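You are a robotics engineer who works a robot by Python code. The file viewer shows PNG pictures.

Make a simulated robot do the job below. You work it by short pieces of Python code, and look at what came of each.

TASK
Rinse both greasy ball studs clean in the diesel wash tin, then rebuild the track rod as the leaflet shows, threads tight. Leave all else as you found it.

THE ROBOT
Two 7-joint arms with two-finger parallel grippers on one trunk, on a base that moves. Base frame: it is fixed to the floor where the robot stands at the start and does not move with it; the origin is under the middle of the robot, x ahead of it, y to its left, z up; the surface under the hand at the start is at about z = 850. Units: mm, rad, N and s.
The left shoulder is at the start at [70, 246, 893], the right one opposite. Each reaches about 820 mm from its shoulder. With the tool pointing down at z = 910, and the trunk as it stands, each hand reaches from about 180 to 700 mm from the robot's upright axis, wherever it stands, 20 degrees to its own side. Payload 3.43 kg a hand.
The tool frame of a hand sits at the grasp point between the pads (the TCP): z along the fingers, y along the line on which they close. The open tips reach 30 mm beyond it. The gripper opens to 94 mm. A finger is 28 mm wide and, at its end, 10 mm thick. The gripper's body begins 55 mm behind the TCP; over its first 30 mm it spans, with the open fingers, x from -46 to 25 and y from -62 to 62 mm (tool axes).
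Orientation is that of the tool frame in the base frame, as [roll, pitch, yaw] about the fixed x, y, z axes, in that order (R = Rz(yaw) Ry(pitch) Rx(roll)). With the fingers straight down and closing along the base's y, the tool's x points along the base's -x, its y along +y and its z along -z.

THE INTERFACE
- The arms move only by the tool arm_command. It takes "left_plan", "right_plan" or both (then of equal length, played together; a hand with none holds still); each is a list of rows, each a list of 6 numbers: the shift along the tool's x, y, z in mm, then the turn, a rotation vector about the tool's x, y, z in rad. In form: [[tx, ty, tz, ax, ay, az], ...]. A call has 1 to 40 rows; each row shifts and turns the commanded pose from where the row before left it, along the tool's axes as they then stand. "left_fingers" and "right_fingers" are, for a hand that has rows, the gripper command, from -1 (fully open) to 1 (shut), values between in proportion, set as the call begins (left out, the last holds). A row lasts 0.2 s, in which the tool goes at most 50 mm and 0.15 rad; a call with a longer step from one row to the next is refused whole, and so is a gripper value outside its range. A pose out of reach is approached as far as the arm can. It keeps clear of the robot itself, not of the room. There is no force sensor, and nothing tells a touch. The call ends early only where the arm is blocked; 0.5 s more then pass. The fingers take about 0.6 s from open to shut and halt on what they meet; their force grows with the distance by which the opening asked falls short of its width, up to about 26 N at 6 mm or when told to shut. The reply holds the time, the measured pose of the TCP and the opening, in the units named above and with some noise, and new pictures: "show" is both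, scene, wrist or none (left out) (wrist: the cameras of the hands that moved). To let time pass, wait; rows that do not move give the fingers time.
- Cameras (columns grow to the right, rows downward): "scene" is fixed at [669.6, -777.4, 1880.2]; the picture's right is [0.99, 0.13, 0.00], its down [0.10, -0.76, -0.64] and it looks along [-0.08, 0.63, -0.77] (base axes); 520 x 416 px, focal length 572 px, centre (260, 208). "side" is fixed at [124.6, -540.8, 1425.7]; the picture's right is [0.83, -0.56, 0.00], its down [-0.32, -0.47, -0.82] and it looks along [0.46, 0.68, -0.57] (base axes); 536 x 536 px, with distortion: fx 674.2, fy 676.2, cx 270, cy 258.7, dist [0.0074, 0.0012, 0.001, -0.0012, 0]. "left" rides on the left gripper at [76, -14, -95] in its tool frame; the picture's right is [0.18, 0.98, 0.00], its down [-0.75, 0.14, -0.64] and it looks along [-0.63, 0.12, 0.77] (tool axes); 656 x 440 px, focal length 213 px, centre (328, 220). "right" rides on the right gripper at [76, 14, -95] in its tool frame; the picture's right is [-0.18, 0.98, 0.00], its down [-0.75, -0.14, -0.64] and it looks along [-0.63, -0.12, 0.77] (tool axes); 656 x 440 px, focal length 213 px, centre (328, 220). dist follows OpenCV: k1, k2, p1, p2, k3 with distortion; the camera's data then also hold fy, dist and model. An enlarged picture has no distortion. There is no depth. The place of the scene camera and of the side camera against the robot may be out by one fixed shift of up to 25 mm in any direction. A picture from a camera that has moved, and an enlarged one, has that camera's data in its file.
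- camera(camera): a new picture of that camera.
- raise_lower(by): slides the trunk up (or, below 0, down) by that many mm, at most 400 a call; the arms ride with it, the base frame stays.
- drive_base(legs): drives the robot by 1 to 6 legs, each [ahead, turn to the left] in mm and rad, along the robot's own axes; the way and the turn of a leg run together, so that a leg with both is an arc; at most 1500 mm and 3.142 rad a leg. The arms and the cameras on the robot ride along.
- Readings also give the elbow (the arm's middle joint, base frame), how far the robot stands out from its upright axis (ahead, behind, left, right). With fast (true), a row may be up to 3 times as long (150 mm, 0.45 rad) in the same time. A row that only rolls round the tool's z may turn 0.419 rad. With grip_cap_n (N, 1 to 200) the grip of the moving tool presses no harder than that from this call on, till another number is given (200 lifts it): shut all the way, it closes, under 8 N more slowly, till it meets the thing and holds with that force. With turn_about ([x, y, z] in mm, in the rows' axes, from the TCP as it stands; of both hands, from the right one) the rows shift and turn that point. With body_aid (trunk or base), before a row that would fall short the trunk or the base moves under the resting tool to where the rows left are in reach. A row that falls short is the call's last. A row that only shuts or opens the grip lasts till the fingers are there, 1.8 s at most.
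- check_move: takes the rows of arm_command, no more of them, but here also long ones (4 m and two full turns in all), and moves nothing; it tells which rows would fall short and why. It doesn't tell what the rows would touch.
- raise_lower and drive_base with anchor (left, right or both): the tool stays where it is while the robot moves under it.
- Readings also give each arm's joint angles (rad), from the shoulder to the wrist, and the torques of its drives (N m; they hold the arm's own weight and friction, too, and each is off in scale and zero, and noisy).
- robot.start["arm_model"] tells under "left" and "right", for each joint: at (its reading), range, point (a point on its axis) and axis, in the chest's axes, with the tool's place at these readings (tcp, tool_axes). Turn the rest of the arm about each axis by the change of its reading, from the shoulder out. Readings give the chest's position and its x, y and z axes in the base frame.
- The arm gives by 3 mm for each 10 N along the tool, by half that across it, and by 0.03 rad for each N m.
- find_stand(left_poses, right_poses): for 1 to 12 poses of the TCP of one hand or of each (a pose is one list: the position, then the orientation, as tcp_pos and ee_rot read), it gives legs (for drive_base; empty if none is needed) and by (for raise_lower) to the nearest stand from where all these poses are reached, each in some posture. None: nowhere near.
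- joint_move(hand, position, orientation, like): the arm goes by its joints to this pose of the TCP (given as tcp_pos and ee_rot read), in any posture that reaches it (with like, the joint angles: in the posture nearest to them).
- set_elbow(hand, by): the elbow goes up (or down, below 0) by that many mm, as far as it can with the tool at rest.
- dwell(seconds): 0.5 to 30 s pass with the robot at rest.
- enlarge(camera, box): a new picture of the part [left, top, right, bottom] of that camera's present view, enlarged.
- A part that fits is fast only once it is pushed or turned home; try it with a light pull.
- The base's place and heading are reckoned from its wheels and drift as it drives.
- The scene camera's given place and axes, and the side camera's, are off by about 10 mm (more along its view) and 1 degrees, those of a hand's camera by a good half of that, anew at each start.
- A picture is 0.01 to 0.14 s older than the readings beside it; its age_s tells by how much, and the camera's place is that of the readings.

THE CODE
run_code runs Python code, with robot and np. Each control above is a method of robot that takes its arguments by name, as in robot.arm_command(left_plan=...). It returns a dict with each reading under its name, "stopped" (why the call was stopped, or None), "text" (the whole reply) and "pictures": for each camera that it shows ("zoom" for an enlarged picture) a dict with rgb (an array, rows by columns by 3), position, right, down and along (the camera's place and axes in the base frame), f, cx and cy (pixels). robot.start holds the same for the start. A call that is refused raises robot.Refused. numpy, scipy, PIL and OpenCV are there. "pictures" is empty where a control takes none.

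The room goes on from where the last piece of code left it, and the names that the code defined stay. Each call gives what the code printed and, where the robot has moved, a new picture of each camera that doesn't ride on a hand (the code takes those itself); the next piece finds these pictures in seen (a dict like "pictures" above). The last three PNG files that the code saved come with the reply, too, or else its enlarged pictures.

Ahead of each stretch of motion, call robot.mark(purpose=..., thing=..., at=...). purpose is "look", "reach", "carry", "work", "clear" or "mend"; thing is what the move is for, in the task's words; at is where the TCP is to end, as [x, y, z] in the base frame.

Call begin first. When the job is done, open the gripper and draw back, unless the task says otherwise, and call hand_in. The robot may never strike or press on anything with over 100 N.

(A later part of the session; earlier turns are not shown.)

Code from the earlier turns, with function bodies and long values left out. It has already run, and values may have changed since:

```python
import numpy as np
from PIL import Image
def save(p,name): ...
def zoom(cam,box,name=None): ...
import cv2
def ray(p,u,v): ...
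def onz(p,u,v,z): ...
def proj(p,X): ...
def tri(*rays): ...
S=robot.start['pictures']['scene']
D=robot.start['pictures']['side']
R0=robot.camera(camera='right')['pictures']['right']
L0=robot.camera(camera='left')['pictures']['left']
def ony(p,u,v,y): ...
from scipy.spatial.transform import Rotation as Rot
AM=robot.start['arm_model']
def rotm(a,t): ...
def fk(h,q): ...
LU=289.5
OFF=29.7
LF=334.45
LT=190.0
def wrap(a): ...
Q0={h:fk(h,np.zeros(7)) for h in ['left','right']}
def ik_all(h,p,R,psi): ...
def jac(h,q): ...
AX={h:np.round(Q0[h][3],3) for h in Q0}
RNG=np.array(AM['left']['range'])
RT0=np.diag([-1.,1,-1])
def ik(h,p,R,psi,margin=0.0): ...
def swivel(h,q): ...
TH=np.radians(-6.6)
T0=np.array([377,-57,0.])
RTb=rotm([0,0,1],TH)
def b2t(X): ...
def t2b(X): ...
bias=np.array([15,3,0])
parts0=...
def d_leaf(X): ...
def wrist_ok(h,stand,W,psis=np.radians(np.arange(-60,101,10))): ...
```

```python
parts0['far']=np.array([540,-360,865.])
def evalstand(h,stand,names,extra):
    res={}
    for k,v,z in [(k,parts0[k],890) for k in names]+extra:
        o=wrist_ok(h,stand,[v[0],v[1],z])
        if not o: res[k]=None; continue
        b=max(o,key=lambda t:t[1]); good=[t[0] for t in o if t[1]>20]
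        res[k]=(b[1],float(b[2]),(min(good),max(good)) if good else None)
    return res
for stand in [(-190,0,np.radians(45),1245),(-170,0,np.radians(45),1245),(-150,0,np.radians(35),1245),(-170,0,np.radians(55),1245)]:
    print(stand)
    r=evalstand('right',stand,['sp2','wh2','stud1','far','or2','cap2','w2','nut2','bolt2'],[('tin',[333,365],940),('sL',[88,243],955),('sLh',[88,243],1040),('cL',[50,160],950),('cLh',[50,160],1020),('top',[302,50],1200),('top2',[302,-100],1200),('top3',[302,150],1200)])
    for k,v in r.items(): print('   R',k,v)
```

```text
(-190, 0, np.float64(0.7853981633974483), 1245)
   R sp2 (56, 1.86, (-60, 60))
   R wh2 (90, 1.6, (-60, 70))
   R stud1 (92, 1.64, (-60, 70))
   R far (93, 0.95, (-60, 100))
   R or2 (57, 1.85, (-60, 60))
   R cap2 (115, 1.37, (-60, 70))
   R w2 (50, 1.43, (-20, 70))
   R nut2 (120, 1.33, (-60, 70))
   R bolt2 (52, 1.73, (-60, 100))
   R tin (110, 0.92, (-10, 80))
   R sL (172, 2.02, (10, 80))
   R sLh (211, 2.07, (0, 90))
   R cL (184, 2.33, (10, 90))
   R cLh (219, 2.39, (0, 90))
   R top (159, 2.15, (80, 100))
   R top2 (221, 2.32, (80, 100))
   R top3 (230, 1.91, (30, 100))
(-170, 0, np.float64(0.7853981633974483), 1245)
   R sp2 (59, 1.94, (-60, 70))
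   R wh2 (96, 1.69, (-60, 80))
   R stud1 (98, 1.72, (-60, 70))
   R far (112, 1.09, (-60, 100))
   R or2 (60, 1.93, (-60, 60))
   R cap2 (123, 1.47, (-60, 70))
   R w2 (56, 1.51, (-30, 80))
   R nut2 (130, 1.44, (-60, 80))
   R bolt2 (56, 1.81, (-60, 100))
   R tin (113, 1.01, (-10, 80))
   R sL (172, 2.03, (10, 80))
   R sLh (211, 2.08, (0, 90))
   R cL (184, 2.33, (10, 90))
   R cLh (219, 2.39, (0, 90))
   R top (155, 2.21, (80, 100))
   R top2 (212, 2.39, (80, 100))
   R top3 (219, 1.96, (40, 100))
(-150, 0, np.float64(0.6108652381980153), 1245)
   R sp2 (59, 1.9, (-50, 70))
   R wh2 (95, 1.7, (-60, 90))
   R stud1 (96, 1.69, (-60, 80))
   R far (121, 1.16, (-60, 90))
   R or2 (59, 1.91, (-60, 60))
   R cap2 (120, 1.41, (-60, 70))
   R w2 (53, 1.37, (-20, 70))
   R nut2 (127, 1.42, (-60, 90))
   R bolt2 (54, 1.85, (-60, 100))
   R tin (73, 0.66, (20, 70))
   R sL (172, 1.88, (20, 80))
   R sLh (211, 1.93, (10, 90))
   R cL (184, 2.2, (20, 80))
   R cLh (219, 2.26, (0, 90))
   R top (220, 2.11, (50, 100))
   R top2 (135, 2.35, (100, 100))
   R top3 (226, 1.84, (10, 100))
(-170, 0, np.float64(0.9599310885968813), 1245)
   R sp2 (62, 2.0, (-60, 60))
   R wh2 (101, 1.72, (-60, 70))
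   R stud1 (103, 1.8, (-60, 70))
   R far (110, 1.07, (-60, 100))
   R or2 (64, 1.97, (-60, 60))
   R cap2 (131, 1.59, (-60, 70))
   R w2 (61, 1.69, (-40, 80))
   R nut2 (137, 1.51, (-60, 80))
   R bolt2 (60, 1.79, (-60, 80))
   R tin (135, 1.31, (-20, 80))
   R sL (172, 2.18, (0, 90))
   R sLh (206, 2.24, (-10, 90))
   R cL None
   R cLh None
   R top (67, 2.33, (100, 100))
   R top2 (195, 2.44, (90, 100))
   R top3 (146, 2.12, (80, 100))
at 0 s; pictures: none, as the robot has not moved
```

```python
robot.mark(purpose='reach',thing='ball studs on the parts board',at=[540,75,1440])
r=robot.raise_lower(by=355); print(r['text'])
r=robot.drive_base(legs=[[208,-0.12],[0,0.68]]); print(r['text'])
ST=r
R1=robot.camera(camera='right')['pictures']['right']; save(R1,'a.png')
L1=robot.camera(camera='left')['pictures']['left']; save(L1,'b.png')
```

```text
t: 4.7
left_tcp_pos: [417.5, 413.1, 1446.8]
left_ee_rot: [-3.141, -0.002, 3.139]
left_opening: 93.9
left_joint angles: [2.96, -0.061, -0.621, 1.213, 0.988, -2.281, 0.26]
left_joint torques: [8.96, -3.7, -1.02, -7.41, 0.01, -0.21, 0.07]
left_elbow: [146.3, 248.8, 1530.2]
right_tcp_pos: [353.2, -60.1, 1439.2]
right_ee_rot: [3.14, 0.0, 3.14]
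right_opening: 93.9
right_joint angles: [2.754, 0.361, 1.232, 1.431, 1.726, 2.395, -3.002]
right_joint torques: [10.69, 1.11, 3.84, -5.72, -0.06, 0.04, -0.11]
right_elbow: [185.7, -320.7, 1505.8]
trunk travel left (down, up): [-828.0, 12.0]
robot x, y, heading: [-3.3, -1.8, -0.001]
stands out: [467.0, 272.0, 475.0, 398.0]
chest position: [0.1, 0.9, 1247.3]
chest axes: [[1.0, 0.0, -0.0003], [0.0, 1.0, 0.0], [0.0003, 0.0, 1.0]]
t: 8.6
left_tcp_pos: [343.9, 558.4, 1448.6]
left_ee_rot: [3.14, -0.001, -2.597]
left_opening: 93.9
left_joint angles: [2.96, -0.058, -0.62, 1.208, 0.988, -2.286, 0.264]
left_joint torques: [9.85, -3.63, -1.31, -7.35, -0.08, -0.14, 0.05]
left_elbow: [198.7, 272.8, 1530.9]
right_tcp_pos: [535.1, 119.3, 1440.8]
right_ee_rot: [3.14, 0.002, -2.596]
right_opening: 93.9
right_joint angles: [2.756, 0.36, 1.232, 1.429, 1.726, 2.398, -3.004]
right_joint torques: [10.14, 2.28, 4.02, -5.92, 0.0, 0.01, -0.07]
right_elbow: [529.8, -191.3, 1504.1]
trunk travel left (down, up): [-828.0, 12.0]
robot x, y, heading: [204.9, -11.1, 0.543]
stands out: [466.0, 272.0, 476.0, 397.0]
chest position: [203.2, -10.9, 1248.3]
chest axes: [[0.855, 0.5186, 0.0], [-0.5186, 0.855, -0.0005], [-0.0003, 0.0004, 1.0]]
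at 9 s; pictures: scene, side, a.png, b.png
```

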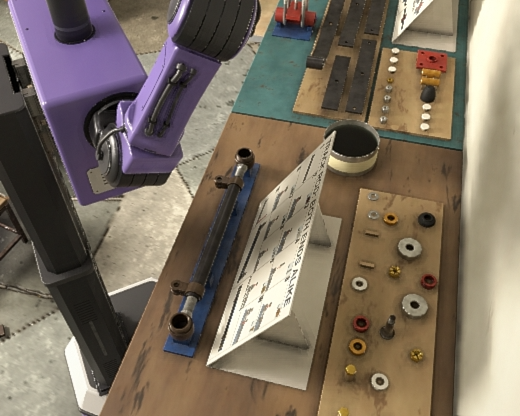

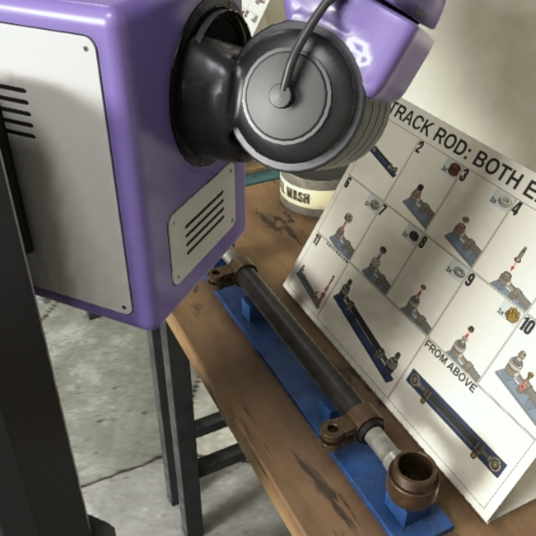

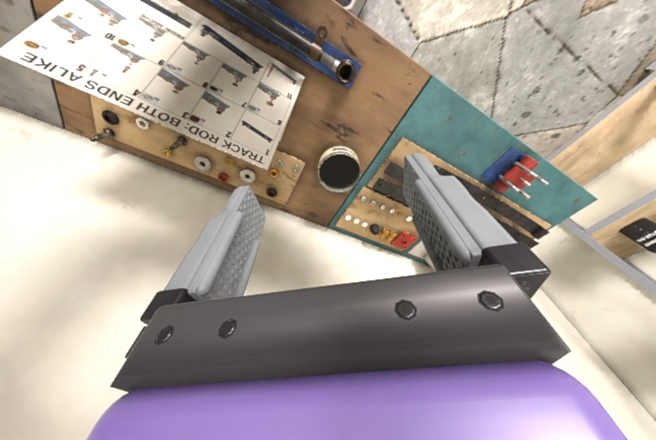

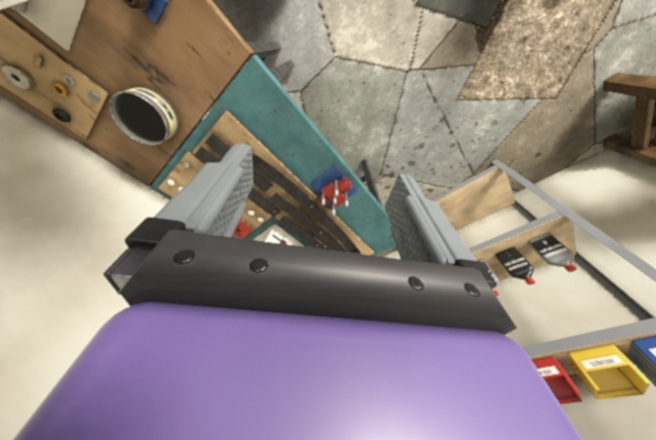

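```python
S1=seen['scene'];D1=seen['side']
ZA=zoom('right',[80,85,200,165],'a.png')
ZB=zoom('right',[190,130,370,250],'b.png')
ZC=zoom('right',[270,10,390,90],'c.png')
def chest(r): return np.array(r['chest position']),np.array(r['chest axes']).T
c,Rc=chest(ST)
X,e=tri(ray(S1,79,203),ray(D1,153,328)); print(X,e,(X-c)@Rc)
Y=onz(D1,243,229,X[2]); print(Y,(Y-c)@Rc)
```

```text
[ 267.9  -169.59 1097.49] [4.3, 4.3] [ -26.98 -169.16 -150.9 ]
[ 396.3   -97.45 1097.49] [ 120.22 -174.07 -150.91]
at 9 s; pictures: a.png, b.png, c.png
```

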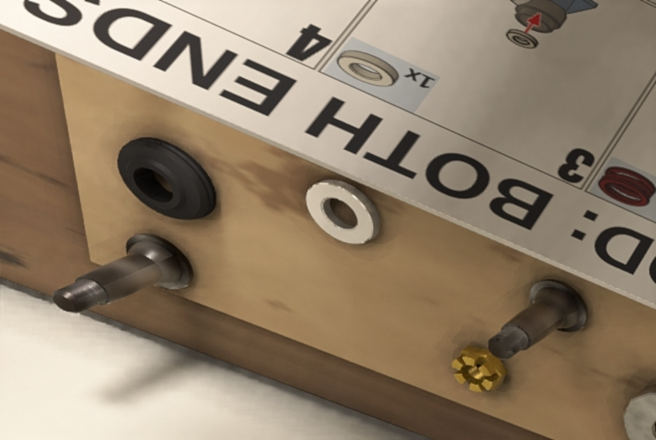

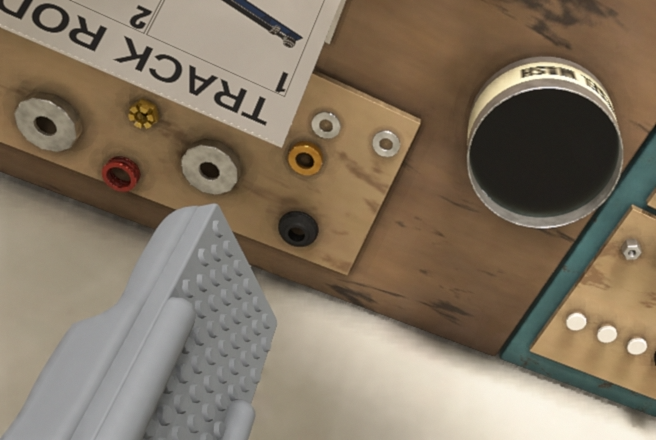

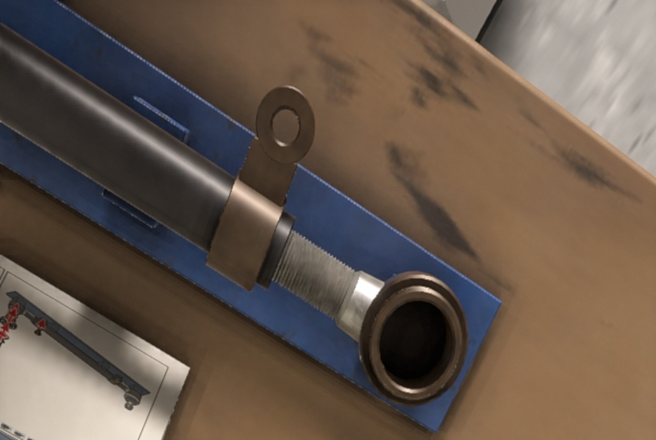

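```python
import time
np.set_printoptions(precision=4,suppress=True)
for i in range(5):
    t=time.time();r=robot.enlarge(camera='right',box=[270,10,390,90]);p=r['pictures']['zoom'];print(p['position'],p['along'],p['right'],p['f'],p['cx'],p['cy'],round(time.time()-t,2))
print(r.keys())
r=robot.check_move(right_plan=[[0,0,10,0,0,0]]); print(r)
```

```text
[ 463.8   93.8 1535.9] [ 0.6021  0.2269 -0.7655] [-0.3515  0.9362  0.0011] 1166.2 317.1 1149.3 0.62
[ 463.8   93.8 1535.9] [ 0.6021  0.2269 -0.7655] [-0.3515  0.9362  0.0011] 1166.2 317.1 1149.3 0.36
[ 463.8   93.8 1535.9] [ 0.6021  0.2269 -0.7655] [-0.3515  0.9362  0.0011] 1166.2 317.1 1149.3 0.28
[ 463.8   93.8 1535.9] [ 0.6021  0.2269 -0.7655] [-0.3515  0.9362  0.0011] 1166.2 317.1 1149.3 0.27
[ 463.8   93.8 1535.9] [ 0.6021  0.2269 -0.7655] [-0.3515  0.9362  0.0011] 1166.2 317.1 1149.3 0.28
dict_keys(['stopped', 'text', '5.47 times; it has an f, cx and cy of its own', 'pictures'])
{'stopped': None, 'text': 'every row is in reach', 'every row is in reach': '', 'pictures': {}}
at 9 s; pictures: scene, side, 044_zoom.png, 045_zoom.png, 046_zoom.png
```

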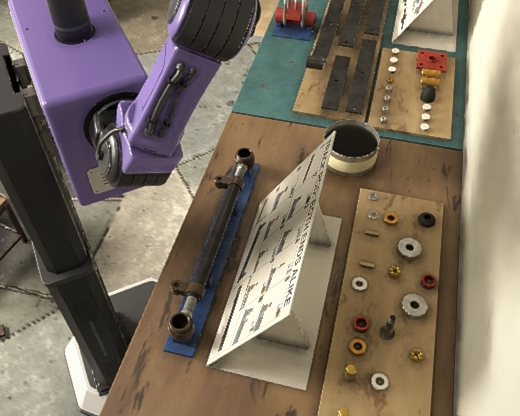

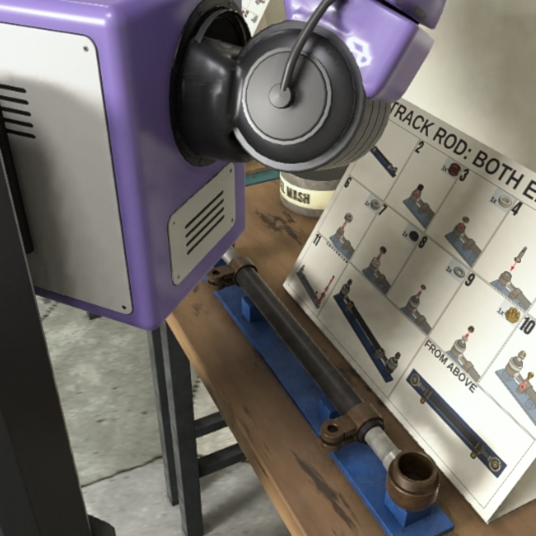

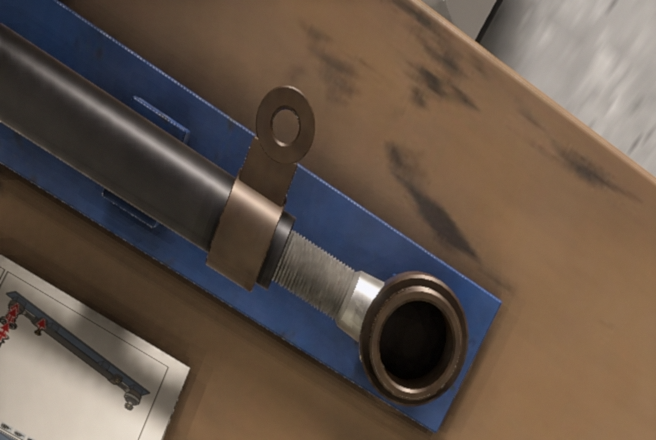

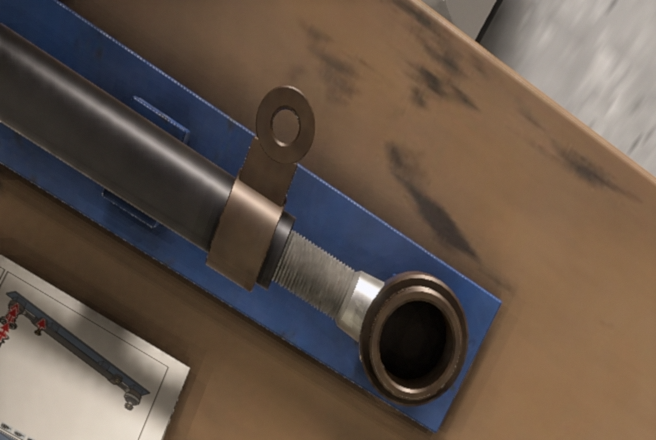

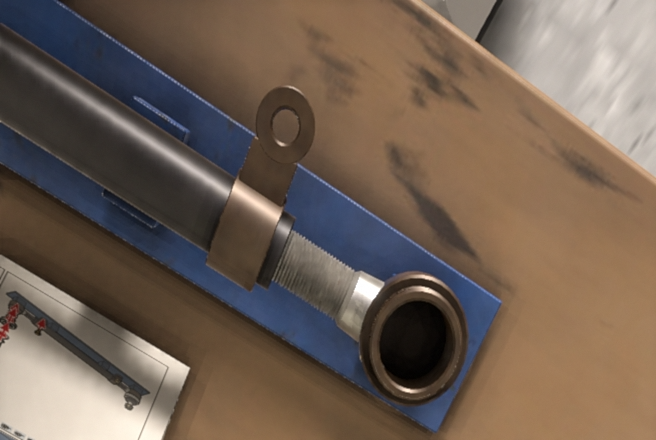

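```python
np.set_printoptions(precision=1,suppress=True)
SZ1=zoom('scene',[352,180,452,260]);SZ2=zoom('scene',[340,250,450,338]);SZ3=zoom('scene',[325,326,438,416])
pairs=dict(w1=((SZ1,111,84),(ZB,386,143)),w2=((SZ1,113,179),(ZB,326,125)),or1=((SZ1,202,196),(ZB,305,159)),boot1=((SZ1,393,196),(ZB,296,234)),cap1=((SZ1,302,349),(ZB,208,171)),
 bc1=((SZ1,46,44),(ZB,420,120)),bc2=((SZ1,476,121),(ZB,350,274)),nut1=((SZ2,261,95),(ZB,141,114)),sp1=((SZ2,421,142),(ZB,120,176)),cap2=((SZ2,354,258),(ZB,44,126)),
 stud1=((SZ2,249,318),(ZA,501,348)),wh2=((SZ3,252,257),(ZA,338,213)),nut2=((SZ3,424,130),(ZA,476,373)))
for k,(a,b) in pairs.items(): print(k,tri(ray(*a),ray(*b)))
print('stud2',onz(ZA,160,263,860),'stud1',onz(ZA,558,307,860),'boot2',onz(ZA,155,185,872))
SZ4=zoom('scene',[200,135,287,205],'a.png')
LZ1=zoom('left',[0,30,190,157],'b.png')
SZ5=zoom('scene',[305,110,392,180],'c.png')
```

```text
w1 (array([816.8, 111.6, 875.3]), [5.7, 5.7])
w2 (array([817.6,  55.7, 877. ]), [5.5, 5.5])
or1 (array([854.3,  45.1, 883.7]), [5.6, 5.6])
boot1 (array([935.7,  53. , 887.2]), [4.5, 4.5])
cap1 (array([892.5, -36.3, 891.5]), [4.7, 4.7])
bc1 (array([787.2, 135.2, 870.9]), [6.8, 6.8])
bc2 (array([979.2, 115.3, 869.2]), [5.0, 5.0])
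nut1 (array([858.7, -98.5, 889.9]), [6.3, 6.3])
sp1 (array([ 928.1, -113.1,  889.3]), [4.7, 4.7])
cap2 (array([ 895.8, -177.1,  894.5]), [4.5, 4.5])
stud1 (array([ 843.1, -237.9,  941.8]), [4.4, 4.4])
wh2 (array([ 826.9, -340.9,  889.2]), [4.7, 4.7])
nut2 (array([ 895.6, -280.3,  892.2]), [4.5, 4.5])
stud2 [ 903.5 -459.4  860. ] stud1 [ 851.8 -251.3  860. ] boot2 [ 849.6 -441.4  872. ]
at 9 s; pictures: a.png, b.png, c.png
```

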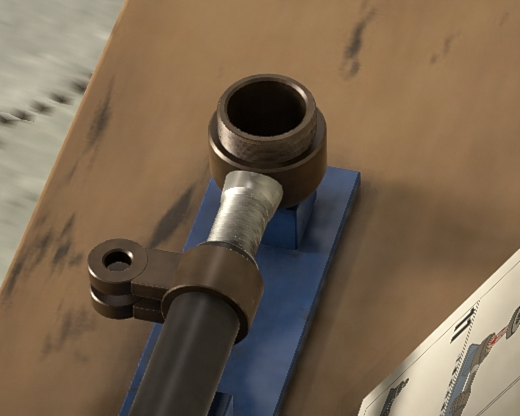

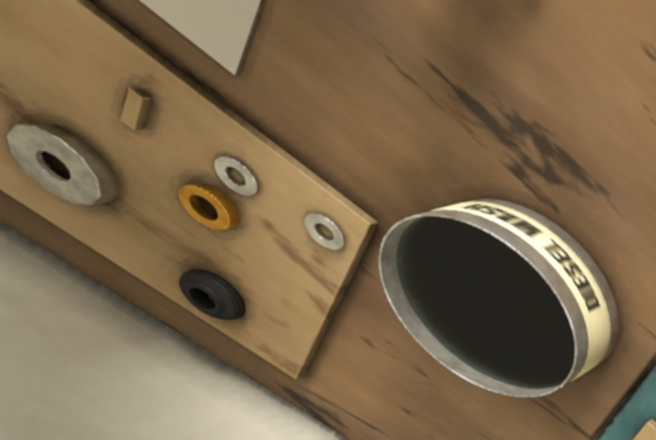

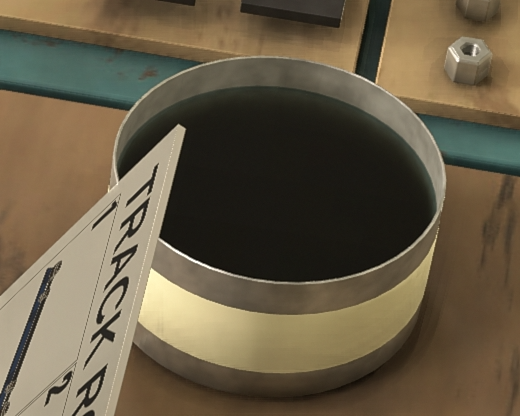

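```python
def Rdown(phi): return rotm([0,0,1],phi)@RT0
def Rof(r,h): return Rot.from_euler('xyz',r[h+'_ee_rot']).as_matrix()
def phi_of(R): return np.arctan2(-R[1,0],-R[0,0])
def fkw(h,q,r=None):
    c,Rc=chest(r or ST); p,R,P,A=fk(h,q); return Rc@p+c,Rc@R,P@Rc.T+c
def ikw(h,p,R,psi,r=None,margin=0.0):
    c,Rc=chest(r or ST); return ik(h,(np.array(p)-c)@Rc,Rc.T@R,psi,margin)
HANDPTS=[([0,s*52,z],12) for s in(-1,1) for z in (20,-10,-40)]+[([x,s*50,z],15) for x in(-32,12) for s in(-1,1) for z in(-68,-110)]+[([76,0,-98],32),([0,0,-135],48),([0,0,-190],55),([-45,0,-110],25)]
def clear(h,q,r=None):
    p,R,P=fkw(h,q,r); s=np.linspace(0,1,10)[:,None]
    pts=[p+R@np.array(a) for a,_ in HANDPTS]; rad=[b for _,b in HANDPTS]
    pts+=list(P[4]+(P[5]-P[4])*s); rad+=[45]*10
    pts+=list(P[1]+(P[3]-P[1])*s); rad+=[60]*10
    pts+=[P[3]]; rad+=[75]
    T=(np.array(pts)-T0)@RTb; rad=np.array(rad)
    return round(float((d_leaf(T)-rad).min())),round(float((612-T[:,0]-rad).min()))
print('leaflet top corners by hand cam', b2t(onz(ZB,282,147,1112)), b2t(onz(R1,1,52,1112)), 'bottom',b2t(onz(ZC,190,368,852)))
print('table back corner',b2t(onz(ZB,500,356,850)),'front',b2t(onz(R1,431,75,850)))
print('stud1',b2t([851,-251,0]),'stud2',b2t([903,-459,0]),'tin',b2t(onz(ZB,545,156,912)),onz(ZB,545,156,912))
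q0=np.array(ST['right_joint angles'])
for psi in [20,40,60]:
  for qt in ikw('right',[825,-245,1230],Rdown(TH),np.radians(psi)):
    if qt[5]>0: continue
    print(psi,np.round(qt,2).tolist())
    for s in np.linspace(0,1,9):
        q=q0+(qt-q0)*s; p,R,P=fkw('right',q); print('   ',b2t(p),R[:,2],clear('right',q))
```

```text
leaflet top corners by hand cam [ 319.6  141.3 1112. ] [ 313.7 -287.5 1112. ] bottom [163.4 139.1 852. ]
table back corner [619.8 439.6 850. ] front [  5.1 437.5 850. ]
stud1 [ 493.2 -138.2    0. ] stud2 [ 568.7 -338.9    0. ] tin [340.3 341.7 912. ] [754.4 243.3 912. ]
at 9 s; pictures: none, as the robot has not moved
```

```python
T0=T0+RTb@np.array([12,-17,0.])
np.set_printoptions(precision=2,suppress=True)
def listik(h,name,p,phi,psis=(0,20,40,60,80)):
    print(name,np.round(p))
    for psi in psis:
        for q in ikw(h,p,Rdown(phi),np.radians(psi)): print('   ',psi,q,clear(h,q))
listik('right','hover',[825,-245,1230],TH)
listik('right','stud1',[851,-251,945],TH,(0,30,60))
listik('right','stud2',[903,-459,945],TH,(0,30,60))
listik('right','tin',[754,243,945],TH+0.8,(0,30,60))
listik('right','sock',t2b([88,243,960]),TH+1.6,(0,30,60))
listik('right','clamp',t2b([50,160,960]),TH+1.6,(0,30,60))
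```

```text
hover [ 825 -245 1230]
    0 [ 2.9   0.19 -0.66  1.64  2.74  1.41  2.72] (169, 87)
    0 [ 2.9   0.19 -0.66  1.64  0.4  -1.41  0.38] (169, 87)
stud1 [ 851 -251  945]
    0 [ 2.32  0.54 -0.45  1.6   0.18 -0.7   0.15] (92, 61)
    30 [ 2.5   0.92 -0.22  1.6   2.11  0.86 -2.88] (92, 61)
    30 [ 2.5   0.92 -0.22  1.6  -0.58 -0.86  0.72] (92, 61)
    60 [ 2.58  1.31  0.05  1.6   1.47  1.23 -2.78] (82, 61)
    60 [ 2.58  1.31  0.05  1.6  -0.99 -1.23  1.05] (82, 61)
stud2 [ 903 -459  945]
    0 [ 2.07  0.98 -0.42  0.86  2.83  1.15  2.45] (111, -15)
    0 [ 2.07  0.98 -0.42  0.86  0.31 -1.15 -0.06] (111, -15)
    30 [ 2.19  1.2  -0.06  0.86  2.2   1.22  2.66] (101, -15)
    30 [ 2.19  1.2  -0.06  0.86 -0.27 -1.22  0.19] (101, -15)
    60 [1.9  1.43 0.69 0.86 1.59 1.41 2.73] (76, -15)
    60 [ 1.9   1.43  0.69  0.86 -0.75 -1.41  0.4 ] (76, -15)
tin [754 243 945]
    0 [ 1.94 -0.3   0.11  1.03  2.86  1.05  3.04] (115, 211)
    0 [ 1.94 -0.3   0.11  1.03  0.28 -1.05  0.46] (115, 211)
    30 [ 1.85 -0.04  0.55  1.03  2.2   1.14 -2.99] (92, 211)
    30 [ 1.85 -0.04  0.55  1.03 -0.33 -1.14  0.77] (92, 211)
    60 [ 1.66  0.15  1.01  1.03  1.57  1.37 -2.9 ] (58, 211)
    60 [ 1.66  0.15  1.01  1.03 -0.8  -1.37  1.02] (58, 211)
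sock [502. 156. 960.]
    30 [ 2.28 -0.05  0.73  2.07  1.93  0.69 -2.76] (92, 358)
    30 [ 2.28 -0.05  0.73  2.07 -0.85 -0.69  0.74] (92, 358)
    60 [ 1.92  0.26  0.99  2.07  1.34  1.17 -2.72] (92, 273)
    60 [ 1.92  0.26  0.99  2.07 -1.16 -1.17  1.06] (92, 273)
clamp [455.  78. 960.]
    0 [ 2.71 -0.4   0.7   2.39  0.05 -0.2  -0.11] (76, 497)
    30 [ 2.37 -0.01  0.75  2.39  1.65  0.58 -2.33] (76, 363)
    30 [ 2.37 -0.01  0.75  2.39 -1.19 -0.58  1.11] (76, 363)
    60 [ 1.98  0.33  0.93  2.39  1.19  1.12 -2.43] (76, 267)
    60 [ 1.98  0.33  0.93  2.39 -1.34 -1.12  1.32] (76, 267)
at 9 s; pictures: none, as the robot has not moved
```

```python
for tgt,psi in [([835,-245,1170],10),([835,-245,1120],20)]:
  for qt in ikw('right',tgt,Rdown(TH),np.radians(psi)):
    if qt[5]>0: continue
    print(psi,np.round(qt,2).tolist())
    for s in np.linspace(0,1,11):
        q=q0+(qt-q0)*s; p,R,P=fkw('right',q); a=np.array(ST['right_tcp_pos']);b=np.array(tgt);dv=np.linalg.norm(np.cross(p-a,b-a))/np.linalg.norm(b-a)
        print('   ',np.round(b2t(p)),R[:,2],clear('right',q),round(dv))
```

```text
10 [2.89, 0.37, -0.55, 1.68, 0.15, -1.25, 0.46]
    [ 126.  212. 1441.] [-0.  0. -1.] (256, 384) 2
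    [ 244.  242. 1423.] [ 0.38  0.06 -0.92] (256, 332) 107
    [ 351.  251. 1429.] [ 0.69  0.07 -0.72] (256, 228) 195
    [ 436.  249. 1446.] [ 0.88  0.11 -0.45] (256, 141) 265
    [ 493.  246. 1457.] [ 0.95  0.2  -0.23] (256, 76) 312
    [ 529.  241. 1446.] [ 0.93  0.35 -0.13] (256, 33) 333
    [ 548.  225. 1407.] [ 0.85  0.49 -0.19] (251, 10) 326
    [ 554.  185. 1343.] [ 0.73  0.56 -0.39] (220, 5) 290
    [ 545.  113. 1268.] [ 0.56  0.5  -0.67] (188, 22) 224
    [ 516.    8. 1204.] [ 0.32  0.29 -0.9 ] (161, 58) 126
    [ 465. -117. 1170.] [ 0. -0. -1.] (146, 77) 0
20 [2.9, 0.54, -0.48, 1.72, -0.11, -1.14, 0.59]
    [ 126.  212. 1441.] [-0.  0. -1.] (256, 384) 2
    [ 248.  237. 1427.] [ 0.39  0.06 -0.92] (256, 328) 109
    [ 358.  241. 1438.] [ 0.71  0.07 -0.7 ] (256, 222) 201
    [ 443.  235. 1458.] [ 0.9   0.1  -0.42] (255, 134) 273
    [ 500.  229. 1469.] [ 0.96  0.19 -0.19] (255, 70) 322
    [ 535.  224. 1457.] [ 0.94  0.34 -0.08] (254, 27) 342
    [ 552.  211. 1411.] [ 0.86  0.5  -0.14] (253, 5) 332
    [ 557.  177. 1337.] [ 0.73  0.58 -0.36] (214, 2) 294
    [ 545.  109. 1249.] [ 0.56  0.52 -0.64] (172, 22) 225
    [ 515.    8. 1170.] [ 0.31  0.31 -0.9 ] (134, 59) 125
    [ 465. -117. 1120.] [ 0.  0. -1.] (105, 77) 0
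at 9 s; pictures: none, as the robot has not moved
```

```python
from scipy.spatial.transform import Slerp
from scipy.ndimage import gaussian_filter1d
LOG=[]
def pose(h): return np.array(ST[h+'_tcp_pos'],float),Rof(ST,h)
def Rt(phi,tilt=0.0):  # phi in table frame (rad); tilt>0: fingers point forward (away from camera side)
    return Rdown(phi+TH)@rotm([0,1,0],-tilt)
def decomp(R):
    """R = Rz(phi) * Rres * RT0 ; returns phi, rotvec of the rest"""
    phi=np.arctan2(-R[0,1],R[1,1]); rest=rotm([0,0,1],-phi)@R@RT0.T
    return phi,Rot.from_matrix(rest).as_rotvec()
def compose(phi,rv): return rotm([0,0,1],phi)@Rot.from_rotvec(rv).as_matrix()@RT0
def plan(h,wps,v=42,w=0.135,blend=35,acc=14,start=None,vend=None):
    """wps: list of (pos, R or None[, extra turns]) -> list of poses"""
    p,R=start or pose(h); ph,rv=decomp(R); X=[np.r_[p,ph,rv]]
    for wp in wps:
        if wp[1] is None: a,b=X[-1][3],X[-1][4:]
        else:
            a,b=decomp(wp[1]); a=X[-1][3]+wrap(a-X[-1][3])+(2*np.pi*wp[2] if len(wp)>2 else 0)
        X.append(np.r_[wp[0],a,b])
    X=np.array(X); sc=np.r_[1,1,1,[v/w]*4]
    def seglen(Y):
        d=np.diff(Y*sc,axis=0); return np.maximum(np.linalg.norm(d[:,:3],axis=1),np.linalg.norm(d[:,3:],axis=1))
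    s=np.r_[0,np.cumsum(seglen(X)+1e-9)]; n=max(int(s[-1]*2),8); ss=np.linspace(0,s[-1],n)
    Y=np.array([np.interp(ss,s,X[:,i]) for i in range(7)]).T
    if len(X)>2 and blend>0:
        sig=blend*n/s[-1]; k=min(int(4*sig)+1,n-1)
        Z=np.vstack([2*Y[0]-Y[k:0:-1],Y,2*Y[-1]-Y[-2:-k-2:-1]]); Y2=gaussian_filter1d(Z,sig,axis=0,mode='nearest')[k:k+n]
        Y2[0]=Y[0];Y2[-1]=Y[-1];Y=Y2
    s=np.r_[0,np.cumsum(seglen(Y)+1e-9)]; L=s[-1]
    for N in range(1,400):
        i=np.arange(N); st=np.minimum(np.minimum(acc*(i+0.7),(vend or acc)*(N-i-0.3)),v)
        if st.sum()>=L: break
    cs=np.cumsum(st)*L/st.sum()
    Z=np.array([np.interp(cs,s,Y[:,i]) for i in range(7)]).T
    return (p,R),[(z[:3],compose(z[3],z[4:])) for z in Z]
def torows(st,poses):
    p,R=st;rows=[]
    for p2,R2 in poses:
        rows.append(np.r_[R.T@(p2-p),Rot.from_matrix(R.T@R2).as_rotvec()].tolist());p,R=p2,R2
    return rows
def sim(h,poses,psi=None,every=2):
    q=np.array(ST[h+'_joint angles'])
    for i,(p,R) in enumerate(poses):
        c=[]
        for ps in range(-60,121,5):
            for qq in ikw(h,p,R,np.radians(ps)):
                if qq[5]*q[5]>0:
                    qq=qq.copy(); qq[6]=q[6]+wrap(qq[6]-q[6]); c.append((np.linalg.norm(qq-q),ps,qq))
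        if not c: print(i,'none',np.round(b2t(p))); continue
        _,ps,q=min(c,key=lambda t:t[0])
        if i%every==0 or i==len(poses)-1: print(i,np.round(b2t(p)),ps,(min(t[1] for t in c),max(t[1] for t in c)),q,clear(h,q))
d2r=np.radians
st,ps=plan('right',[(t2b([330,250,1130]),Rt(d2r(5))),(t2b([430,110,1080]),Rt(d2r(-20))),(t2b([470,-110,1050]),Rt(d2r(-55)))])
rows=torows(st,ps);print(len(rows)); sim('right',ps)
print(robot.check_move(right_plan=rows)['text'])
```

```text
21
0 [ 130.  211. 1433.] 45 (30, 75) [ 2.75  0.38  1.23  1.46  1.74  2.36 -2.96] (256, 379)
2 [ 164.  218. 1382.] 50 (25, 85) [ 2.67  0.45  1.2   1.58  1.75  2.19 -2.77] (252, 352)
4 [ 209.  227. 1313.] 55 (20, 95) [ 2.54  0.52  1.14  1.68  1.72  2.   -2.58] (184, 321)
6 [ 255.  235. 1244.] 55 (-5, 105) [ 2.45  0.54  1.02  1.7   1.73  1.8  -2.42] (108, 289)
8 [ 301.  243. 1175.] 55 (0, 115) [ 2.33  0.54  0.93  1.65  1.71  1.64 -2.3 ] (45, 242)
10 [ 352.  217. 1120.] 55 (0, 120) [ 2.26  0.6   0.83  1.63  1.69  1.52 -2.18] (40, 190)
12 [ 399.  153. 1096.] 55 (-30, 120) [ 2.32  0.74  0.67  1.67  1.67  1.45 -2.1 ] (54, 144)
14 [ 434.   80. 1077.] 55 (-40, 120) [ 2.42  0.88  0.48  1.7   1.66  1.41 -2.02] (57, 112)
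16 [ 450.   -0. 1065.] 55 (-55, 105) [ 2.65  1.    0.19  1.75  1.65  1.37 -1.93] (69, 91)
18 [ 464.  -78. 1054.] 55 (-60, 90) [ 2.89  1.08 -0.11  1.74  1.64  1.35 -1.89] (88, 74)
20 [ 470. -110. 1050.] 50 (-60, 95) [ 2.95  1.03 -0.26  1.72  1.74  1.28 -1.88] (97, 68)
every row is in reach
at 9 s; pictures: scene, side
```

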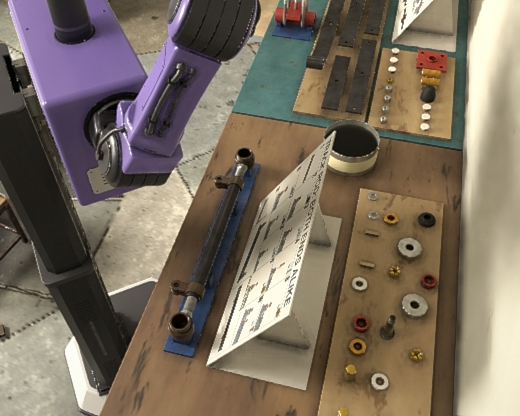

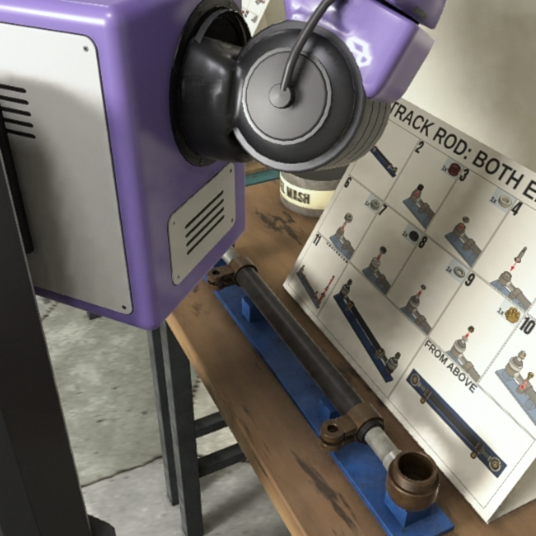

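```python
VIEWS={}
def tiles(cam,k=3,rows=2):
    W,H={'right':(656,440),'left':(656,440),'scene':(520,416),'side':(536,536)}[cam]
    out=[]
    for j in range(rows):
        for i in range(k):
            out.append(zoom(cam,[int(i*W/k),int(j*H/k),int(np.ceil((i+1)*W/k)),int(np.ceil((j+1)*H/k))]))
    return out
def keep(name,cam,k=3,rows=2):
    VIEWS[name]=dict(cam=cam,full=robot.camera(camera=cam)['pictures'][cam],tiles=tiles(cam,k,rows),st=ST); return VIEWS[name]
def rep(h,r=None):
    r=r or ST; p=np.array(r[h+'_tcp_pos']);R=Rof(r,h);ph,rv=decomp(R);q=np.array(r[h+'_joint angles'])
    print(f"t={r['t']} {h} p={p} tab={np.round(b2t(p),1)} phi={np.degrees(wrap(ph-TH)):.1f} tilt={np.degrees(rv[:2])} open={r[h+'_opening']} q={q} psi={np.degrees(swivel(h,q)):.0f} clr={clear(h,q,r)} chestz={r['chest position'][2]} tq={np.array(r[h+'_joint torques'])} stop={r['stopped']}")
def cmd(h,rows,fingers=None,quiet=False,**kw):
    global ST
    a={h+'_plan':rows}
    if fingers is not None: a[h+'_fingers']=float(fingers)
    r=robot.arm_command(**a,**kw); ST=r; LOG.append((h,rows,fingers,r))
    if not quiet or r['stopped']: rep(h)
    return r
def fo(mm): return 1-2*mm/94.0
def go(h,wps,fingers=None,quiet=False,cap=None,**kw):
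    st,ps=plan(h,wps,**kw); rows=torows(st,ps); ex={} if cap is None else dict(grip_cap_n=cap)
    assert len(rows)<=40,len(rows)
    return cmd(h,rows,fingers,quiet,**ex)
keep('r1','right'); keep('l1','left'); keep('s1','scene',4,4); keep('d1','side',3,3)
robot.mark(purpose='reach',thing='first greasy ball stud',at=[851,-251,945])
r=go('right',[(t2b([330,250,1130]),Rt(d2r(5)))],fingers=fo(60)); print(r['text'])
V=keep('r2','right'); save(V['full'],'a.png')
```

```text
t=11.6 right p=[ 745.9  135.  1129.9] tab=[ 332.4  250.1 1129.9] phi=4.9 tilt=[ 0.03 -0.06] open=59.9 q=[ 2.14  0.56  1.01  1.58  1.57  1.63 -2.23] psi=61 clr=(41, 212) chestz=1247.2 tq=[16.79 -0.92  7.7  -3.49  0.1   0.07 -0.08] stop=None
t: 11.6
left_tcp_pos: [344.8, 557.6, 1448.8]
left_ee_rot: [3.14, -0.001, -2.597]
left_opening: 93.9
left_joint angles: [2.96, -0.058, -0.62, 1.208, 0.988, -2.286, 0.265]
left_joint torques: [9.37, -3.9, -1.47, -7.29, -0.1, -0.08, -0.01]
left_elbow: [198.7, 272.8, 1530.9]
right_tcp_pos: [745.9, 135.0, 1129.9]
right_ee_rot: [3.141, 0.001, 3.112]
right_opening: 59.9
right_joint angles: [2.143, 0.565, 1.012, 1.578, 1.566, 1.632, -2.227]
right_joint torques: [16.79, -0.92, 7.7, -3.49, 0.1, 0.07, -0.08]
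right_elbow: [650.2, -183.9, 1374.5]
right joints allow a turn about the tool's z of: [5.236, -0.698]
trunk travel left (down, up): [-828.0, 12.0]
robot x, y, heading: [204.9, -11.1, 0.543]
stands out: [591.0, 272.0, 476.0, 459.0]
chest position: [202.6, -11.7, 1247.2]
chest axes: [[0.855, 0.5186, 0.0001], [-0.5186, 0.855, 0.0001], [-0.0001, -0.0001, 1.0]]
at 12 s; pictures: scene, side, a.png
```

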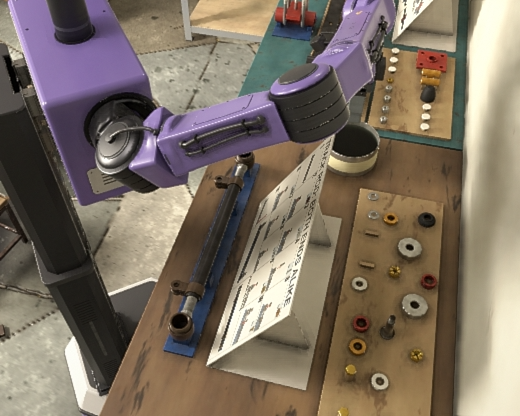

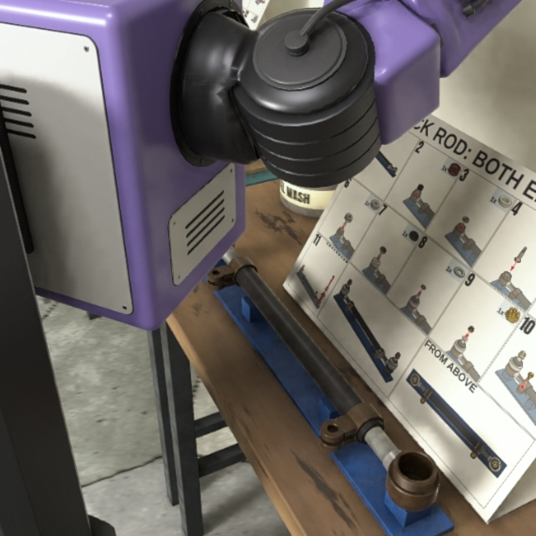

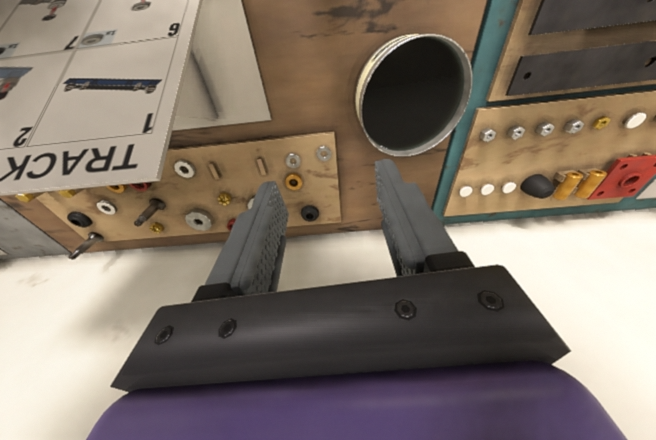

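```python
from scipy.optimize import least_squares
CAL={c:np.zeros(6) for c in ['right','left','scene','side']}
def camR(p):
    R=np.c_[p['right'],p['down'],p['along']]; U,_,Vt=np.linalg.svd(R); return U@Vt
def corr(p,cam,cal=None,extra=None):
    c=CAL[cam] if cal is None else cal; R=camR(p); q=dict(p)
    pos=np.array(p['position'])+R@c[:3]; R=R@Rot.from_rotvec(c[3:]).as_matrix()
    if extra is not None: pos=pos+extra[:3]; R=Rot.from_rotvec(extra[3:]).as_matrix()@R
    q.update(position=pos,right=R[:,0],down=R[:,1],along=R[:,2]); return q
def projN(p,X):
    d=X-np.array(p['position']); z=d@p['along']
    return p['cx']+p['f']*(d@p['right'])/z, p['cy']+p['f']*(d@p['down'])/z, z
PIXOFF=0.0
def warp(pics,O,e1,e2,nx,ny,res):
    I,J=np.meshgrid(np.arange(nx),np.arange(ny)); X=np.array(O)+res*I[...,None]*np.array(e1)+res*J[...,None]*np.array(e2)
    out=np.zeros((ny,nx,3),np.uint8); M=np.zeros((ny,nx),int)-1
    for k,p in enumerate(pics):
        u,v,z=projN(p,X); u=u-PIXOFF; v=v-PIXOFF; H,W=p['rgb'].shape[:2]; ok=(z>10)&(u>=0)&(u<=W-1)&(v>=0)&(v<=H-1)
        if not ok.any(): continue
        im=cv2.remap(p['rgb'],u.astype(np.float32),v.astype(np.float32),cv2.INTER_LINEAR); out[ok]=im[ok]; M[ok]=k
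    return out,M
eu,ew,ez=RTb[:,0],RTb[:,1],np.array([0,0,1.])
# pixel convention check: two zooms of the same view
a=VIEWS['r2']['full']; b=VIEWS['r2']['tiles'][1]; print(b['f'],b['cx'],b['cy'],a['f'],a['cx'], b['rgb'].shape)
for p in VIEWS['r2']['tiles']: print(p['f'],p['cx'],p['cy'])
ims=[]
for n in ['r1','r2','s1','l1']:
    v=VIEWS[n]; im,M=warp([corr(p,v['cam']) for p in v['tiles']],t2b([640,460,857]),-ew,-eu,900,660,1.0); ims.append(im)
Image.fromarray(np.vstack([np.hstack(ims[:2]),np.hstack(ims[2:])])).save('a.png')
```

```text
636.1 328.0 656.0 213.3 328.0 (440, 656, 3)
638.5 981.8 658.5
636.1 328.0 656.0
638.5 -325.8 658.5
634.2 975.1 220.0
634.2 328.0 220.0
634.2 -319.1 220.0
at 12 s; pictures: a.png
```

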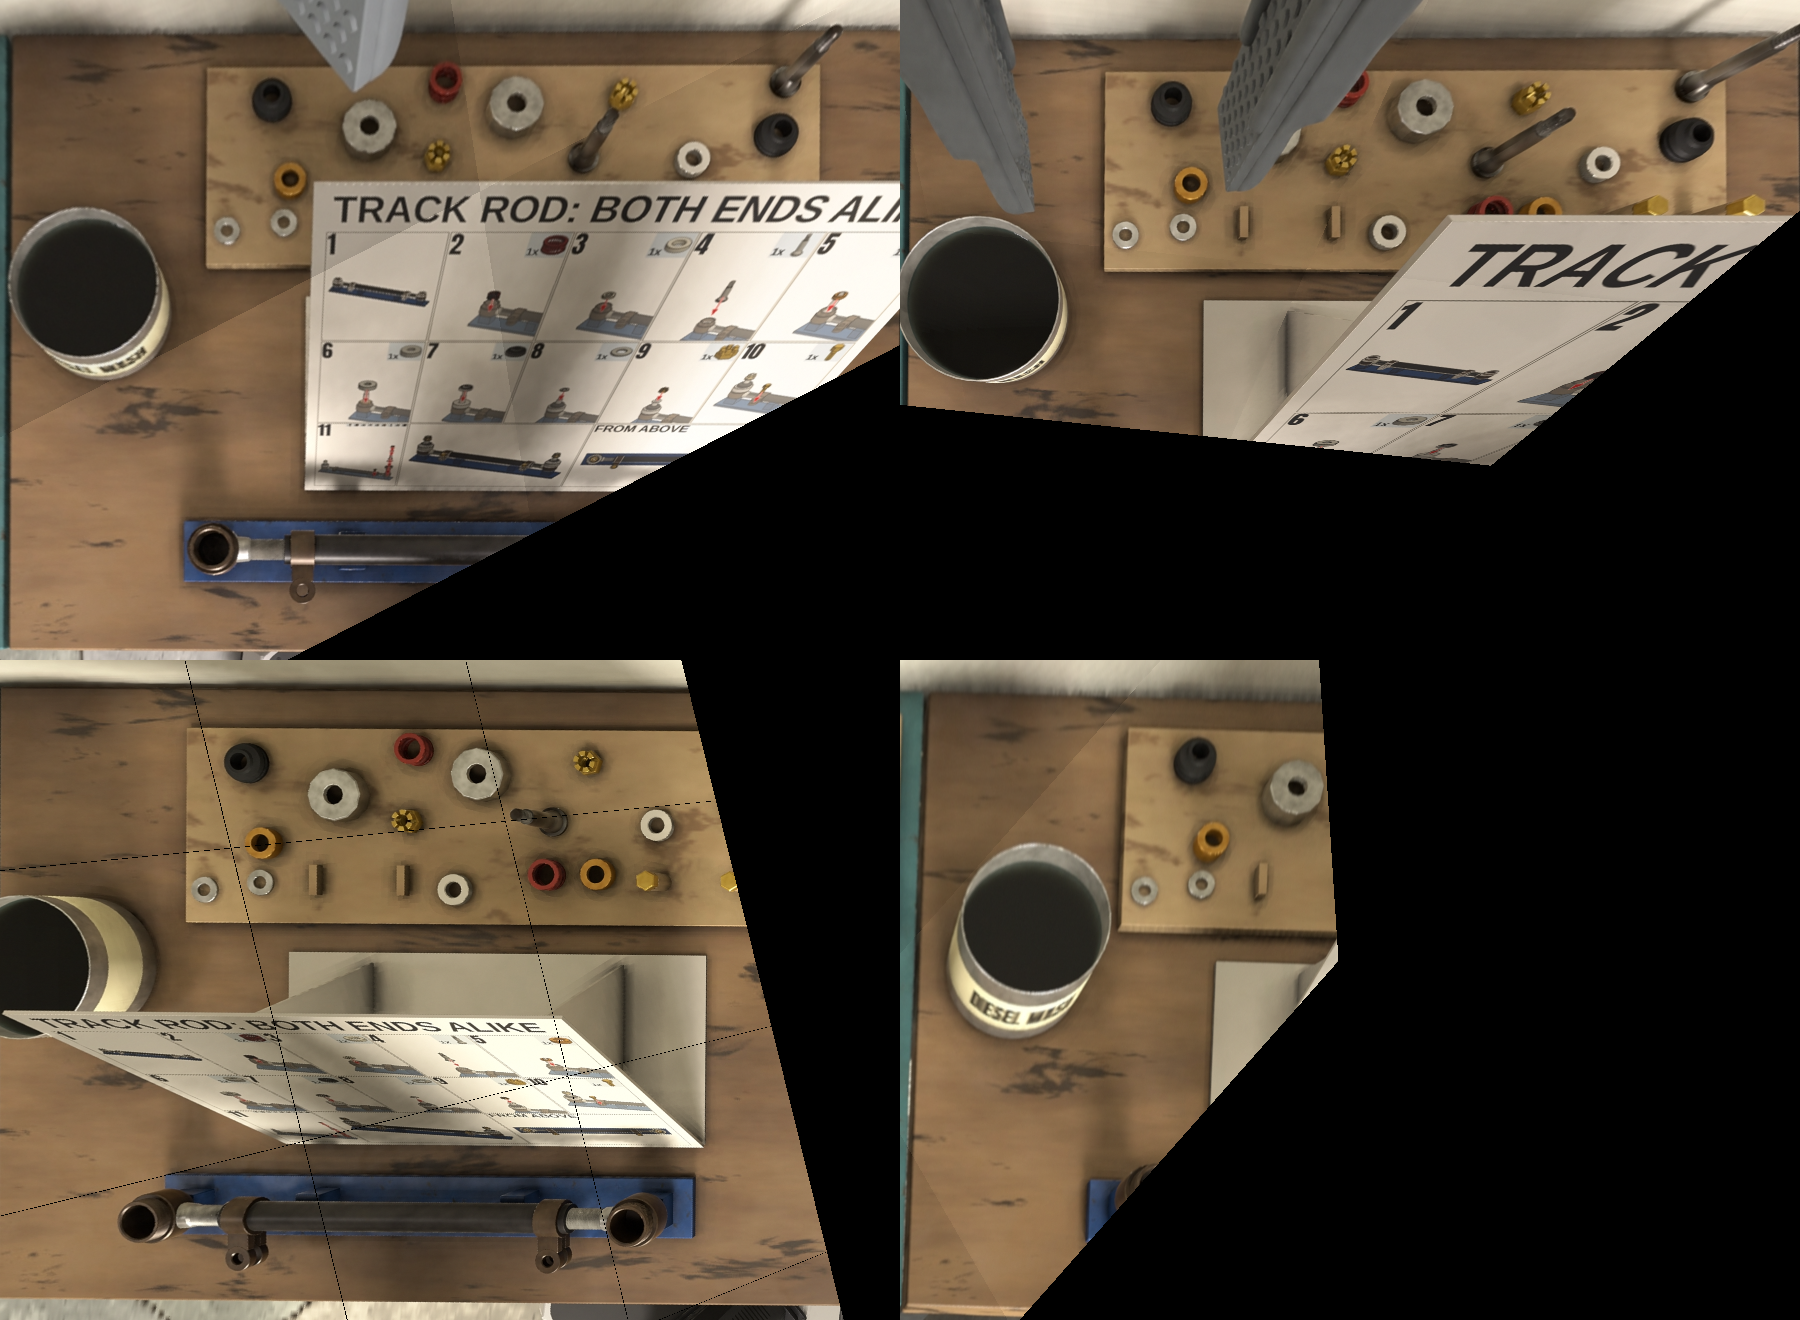

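```python
PIXOFF=0.5
def mount(h):
    s=1 if h=='right' else -1
    al=np.array([-0.6314,-0.118*s,0.7664]); al/=np.linalg.norm(al); rt=np.cross([0,0,1.],al)*-1; rt/=np.linalg.norm(rt)
    if rt[1]<0: rt=-rt
    return np.array([76,14.2*s,-95.]),np.c_[rt,np.cross(al,rt),al]
def tool_from_pic(p,h):
    t,Rm=mount(h); R=camR(p)@Rm.T; return np.array(p['position'])-R@t,R
for n,h,p,r in [('r0','right',R0,robot.start),('l0','left',L0,robot.start)]+[(n,VIEWS[n]['cam'],VIEWS[n]['full'],VIEWS[n]['st']) for n in ['r1','l1','r2']]:
    a,Ra=tool_from_pic(p,h); b,Rb,_=fkw(h,r[h+'_joint angles'],r)
    print(n,a-r[h+'_tcp_pos'],1e3*Rot.from_matrix(Ra@Rof(r,h).T).as_rotvec(),'|',a-b,1e3*Rot.from_matrix(Ra@Rb.T).as_rotvec())
lv=np.array([151,0,262.]);lv/=np.linalg.norm(lv);lv=RTb@lv
PLANES={'tab':(t2b([620,450,854]),-ew,-eu,1800,1240),'leaf':(t2b([302,170,1112]),-ew,-lv,900,620)}
def prep(n,pl):
    v=VIEWS[n]; key='w_'+pl
    O,e1,e2,nx,ny=PLANES[pl]
    pics=[corr(p,v['cam'],extra=v.get('ex')) for p in v['tiles']]
    im,M=warp(pics,O,e1,e2,nx,ny,0.5)
    g=cv2.cvtColor(im,cv2.COLOR_RGB2GRAY).astype(np.float32)+8; ok=(M>=0).astype(np.uint8)
    ok2=cv2.morphologyEx(ok,cv2.MORPH_CLOSE,np.ones((5,5)))
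    g=cv2.inpaint(g,(ok2-ok).astype(np.uint8),2,cv2.INPAINT_NS) if (ok2-ok).any() else g
    g=np.log(np.maximum(g,8)); hp=cv2.GaussianBlur(g,(0,0),1.5)-cv2.GaussianBlur(g,(0,0),10)
    return dict(hp=hp,ok=cv2.erode(ok2,np.ones((45,45))),pic=pics[0],raw=v['tiles'][0],O=O,e1=e1,e2=e2)
def normobs(P,i,j):
    X=P['O']+0.5*i*P['e1']+0.5*j*P['e2']; p=P['pic']; d=X-p['position']
    return np.array([d@p['right'],d@p['down']])/(d@p['along'])
MATCH=[]
def match(na,nb,pl,srch=50,thr=0.85,hw=20,cache=None):
    A=cache[(na,pl)] if cache and (na,pl) in cache else prep(na,pl); B=cache[(nb,pl)] if cache and (nb,pl) in cache else prep(nb,pl)
    if cache is not None: cache[(na,pl)]=A;cache[(nb,pl)]=B
    pts=cv2.goodFeaturesToTrack(A['hp'],500,0.002,18,mask=(A['ok']&B['ok']),blockSize=11); out=[]
    if pts is None: return out
    H,W=A['hp'].shape
    for x,y in pts[:,0].astype(int):
        if x<hw or y<hw or x>=W-hw or y>=H-hw: continue
        x0,y0=max(0,x-hw-srch),max(0,y-hw-srch)
        T=A['hp'][y-hw:y+hw+1,x-hw:x+hw+1]; Sx=B['hp'][y0:y+hw+srch+1,x0:x+hw+srch+1]
        C=cv2.matchTemplate(Sx,T,cv2.TM_CCOEFF_NORMED); j,i=np.unravel_index(C.argmax(),C.shape)
        if C[j,i]<thr or i<3 or j<3 or i>=C.shape[1]-3 or j>=C.shape[0]-3: continue
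        gx=(C[j,i+1]-C[j,i-1])/2;gy=(C[j+1,i]-C[j-1,i])/2
        Hs=np.array([[C[j,i+1]+C[j,i-1]-2*C[j,i],(C[j+1,i+1]+C[j-1,i-1]-C[j+1,i-1]-C[j-1,i+1])/4],[0,C[j+1,i]+C[j-1,i]-2*C[j,i]]]);Hs[1,0]=Hs[0,1]
        if np.linalg.eigvalsh(-Hs).min()<0.006: continue
        dd=-np.linalg.solve(Hs,[gx,gy])
        if np.abs(dd).max()>1: continue
        out.append((na,nb,pl,normobs(A,x,y),normobs(B,x0+hw+i+dd[0],y0+hw+j+dd[1])))
    return out
t=time.time();cache={}
for a,b in [('r1','r2'),('r1','s1'),('r2','s1'),('l1','s1'),('l1','r1'),('r1','d1'),('s1','d1'),('r2','d1')]:
    for pl in PLANES:
        m=match(a,b,pl,cache=cache); MATCH+=m; print(a,b,pl,len(m))
print(time.time()-t)
```

```text
r0 [ 0.11 -0.3  -1.29] [ 0.2   1.58 -0.64] | [ 0.11 -1.03 -0.18] [-0.18  1.56 -1.11]
l0 [-0.81 -0.03  0.09] [ 0.06 -1.91  2.91] | [ 0.68 -0.62  1.04] [-0.72  1.2  -0.4 ]
r1 [1.17 1.82 0.21] [-0.89 -0.02 -1.71] | [-0.09  0.26 -0.17] [-0.1  -1.35 -0.19]
l1 [ 0.81 -0.97  0.04] [-0.67 -2.31 -0.01] | [ 0.23 -1.11  0.12] [-0.05 -0.29 -0.86]
r2 [-2.24 -0.06 -0.65] [ 1.08  1.35 -3.58] | [ 0.2  -0.27 -0.17] [ 0.36  0.96 -1.25]
r1 r2 tab 62
r1 r2 leaf 28
r1 s1 tab 13
r1 s1 leaf 122
r2 s1 tab 15
r2 s1 leaf 8
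l1 s1 tab 17
l1 s1 leaf 0
l1 r1 tab 78
l1 r1 leaf 0
r1 d1 tab 20
r1 d1 leaf 178
s1 d1 tab 3
s1 d1 leaf 191
r2 d1 tab 7
r2 d1 leaf 14
94.15054321289062
at 12 s; pictures: none, as the robot has not moved
```

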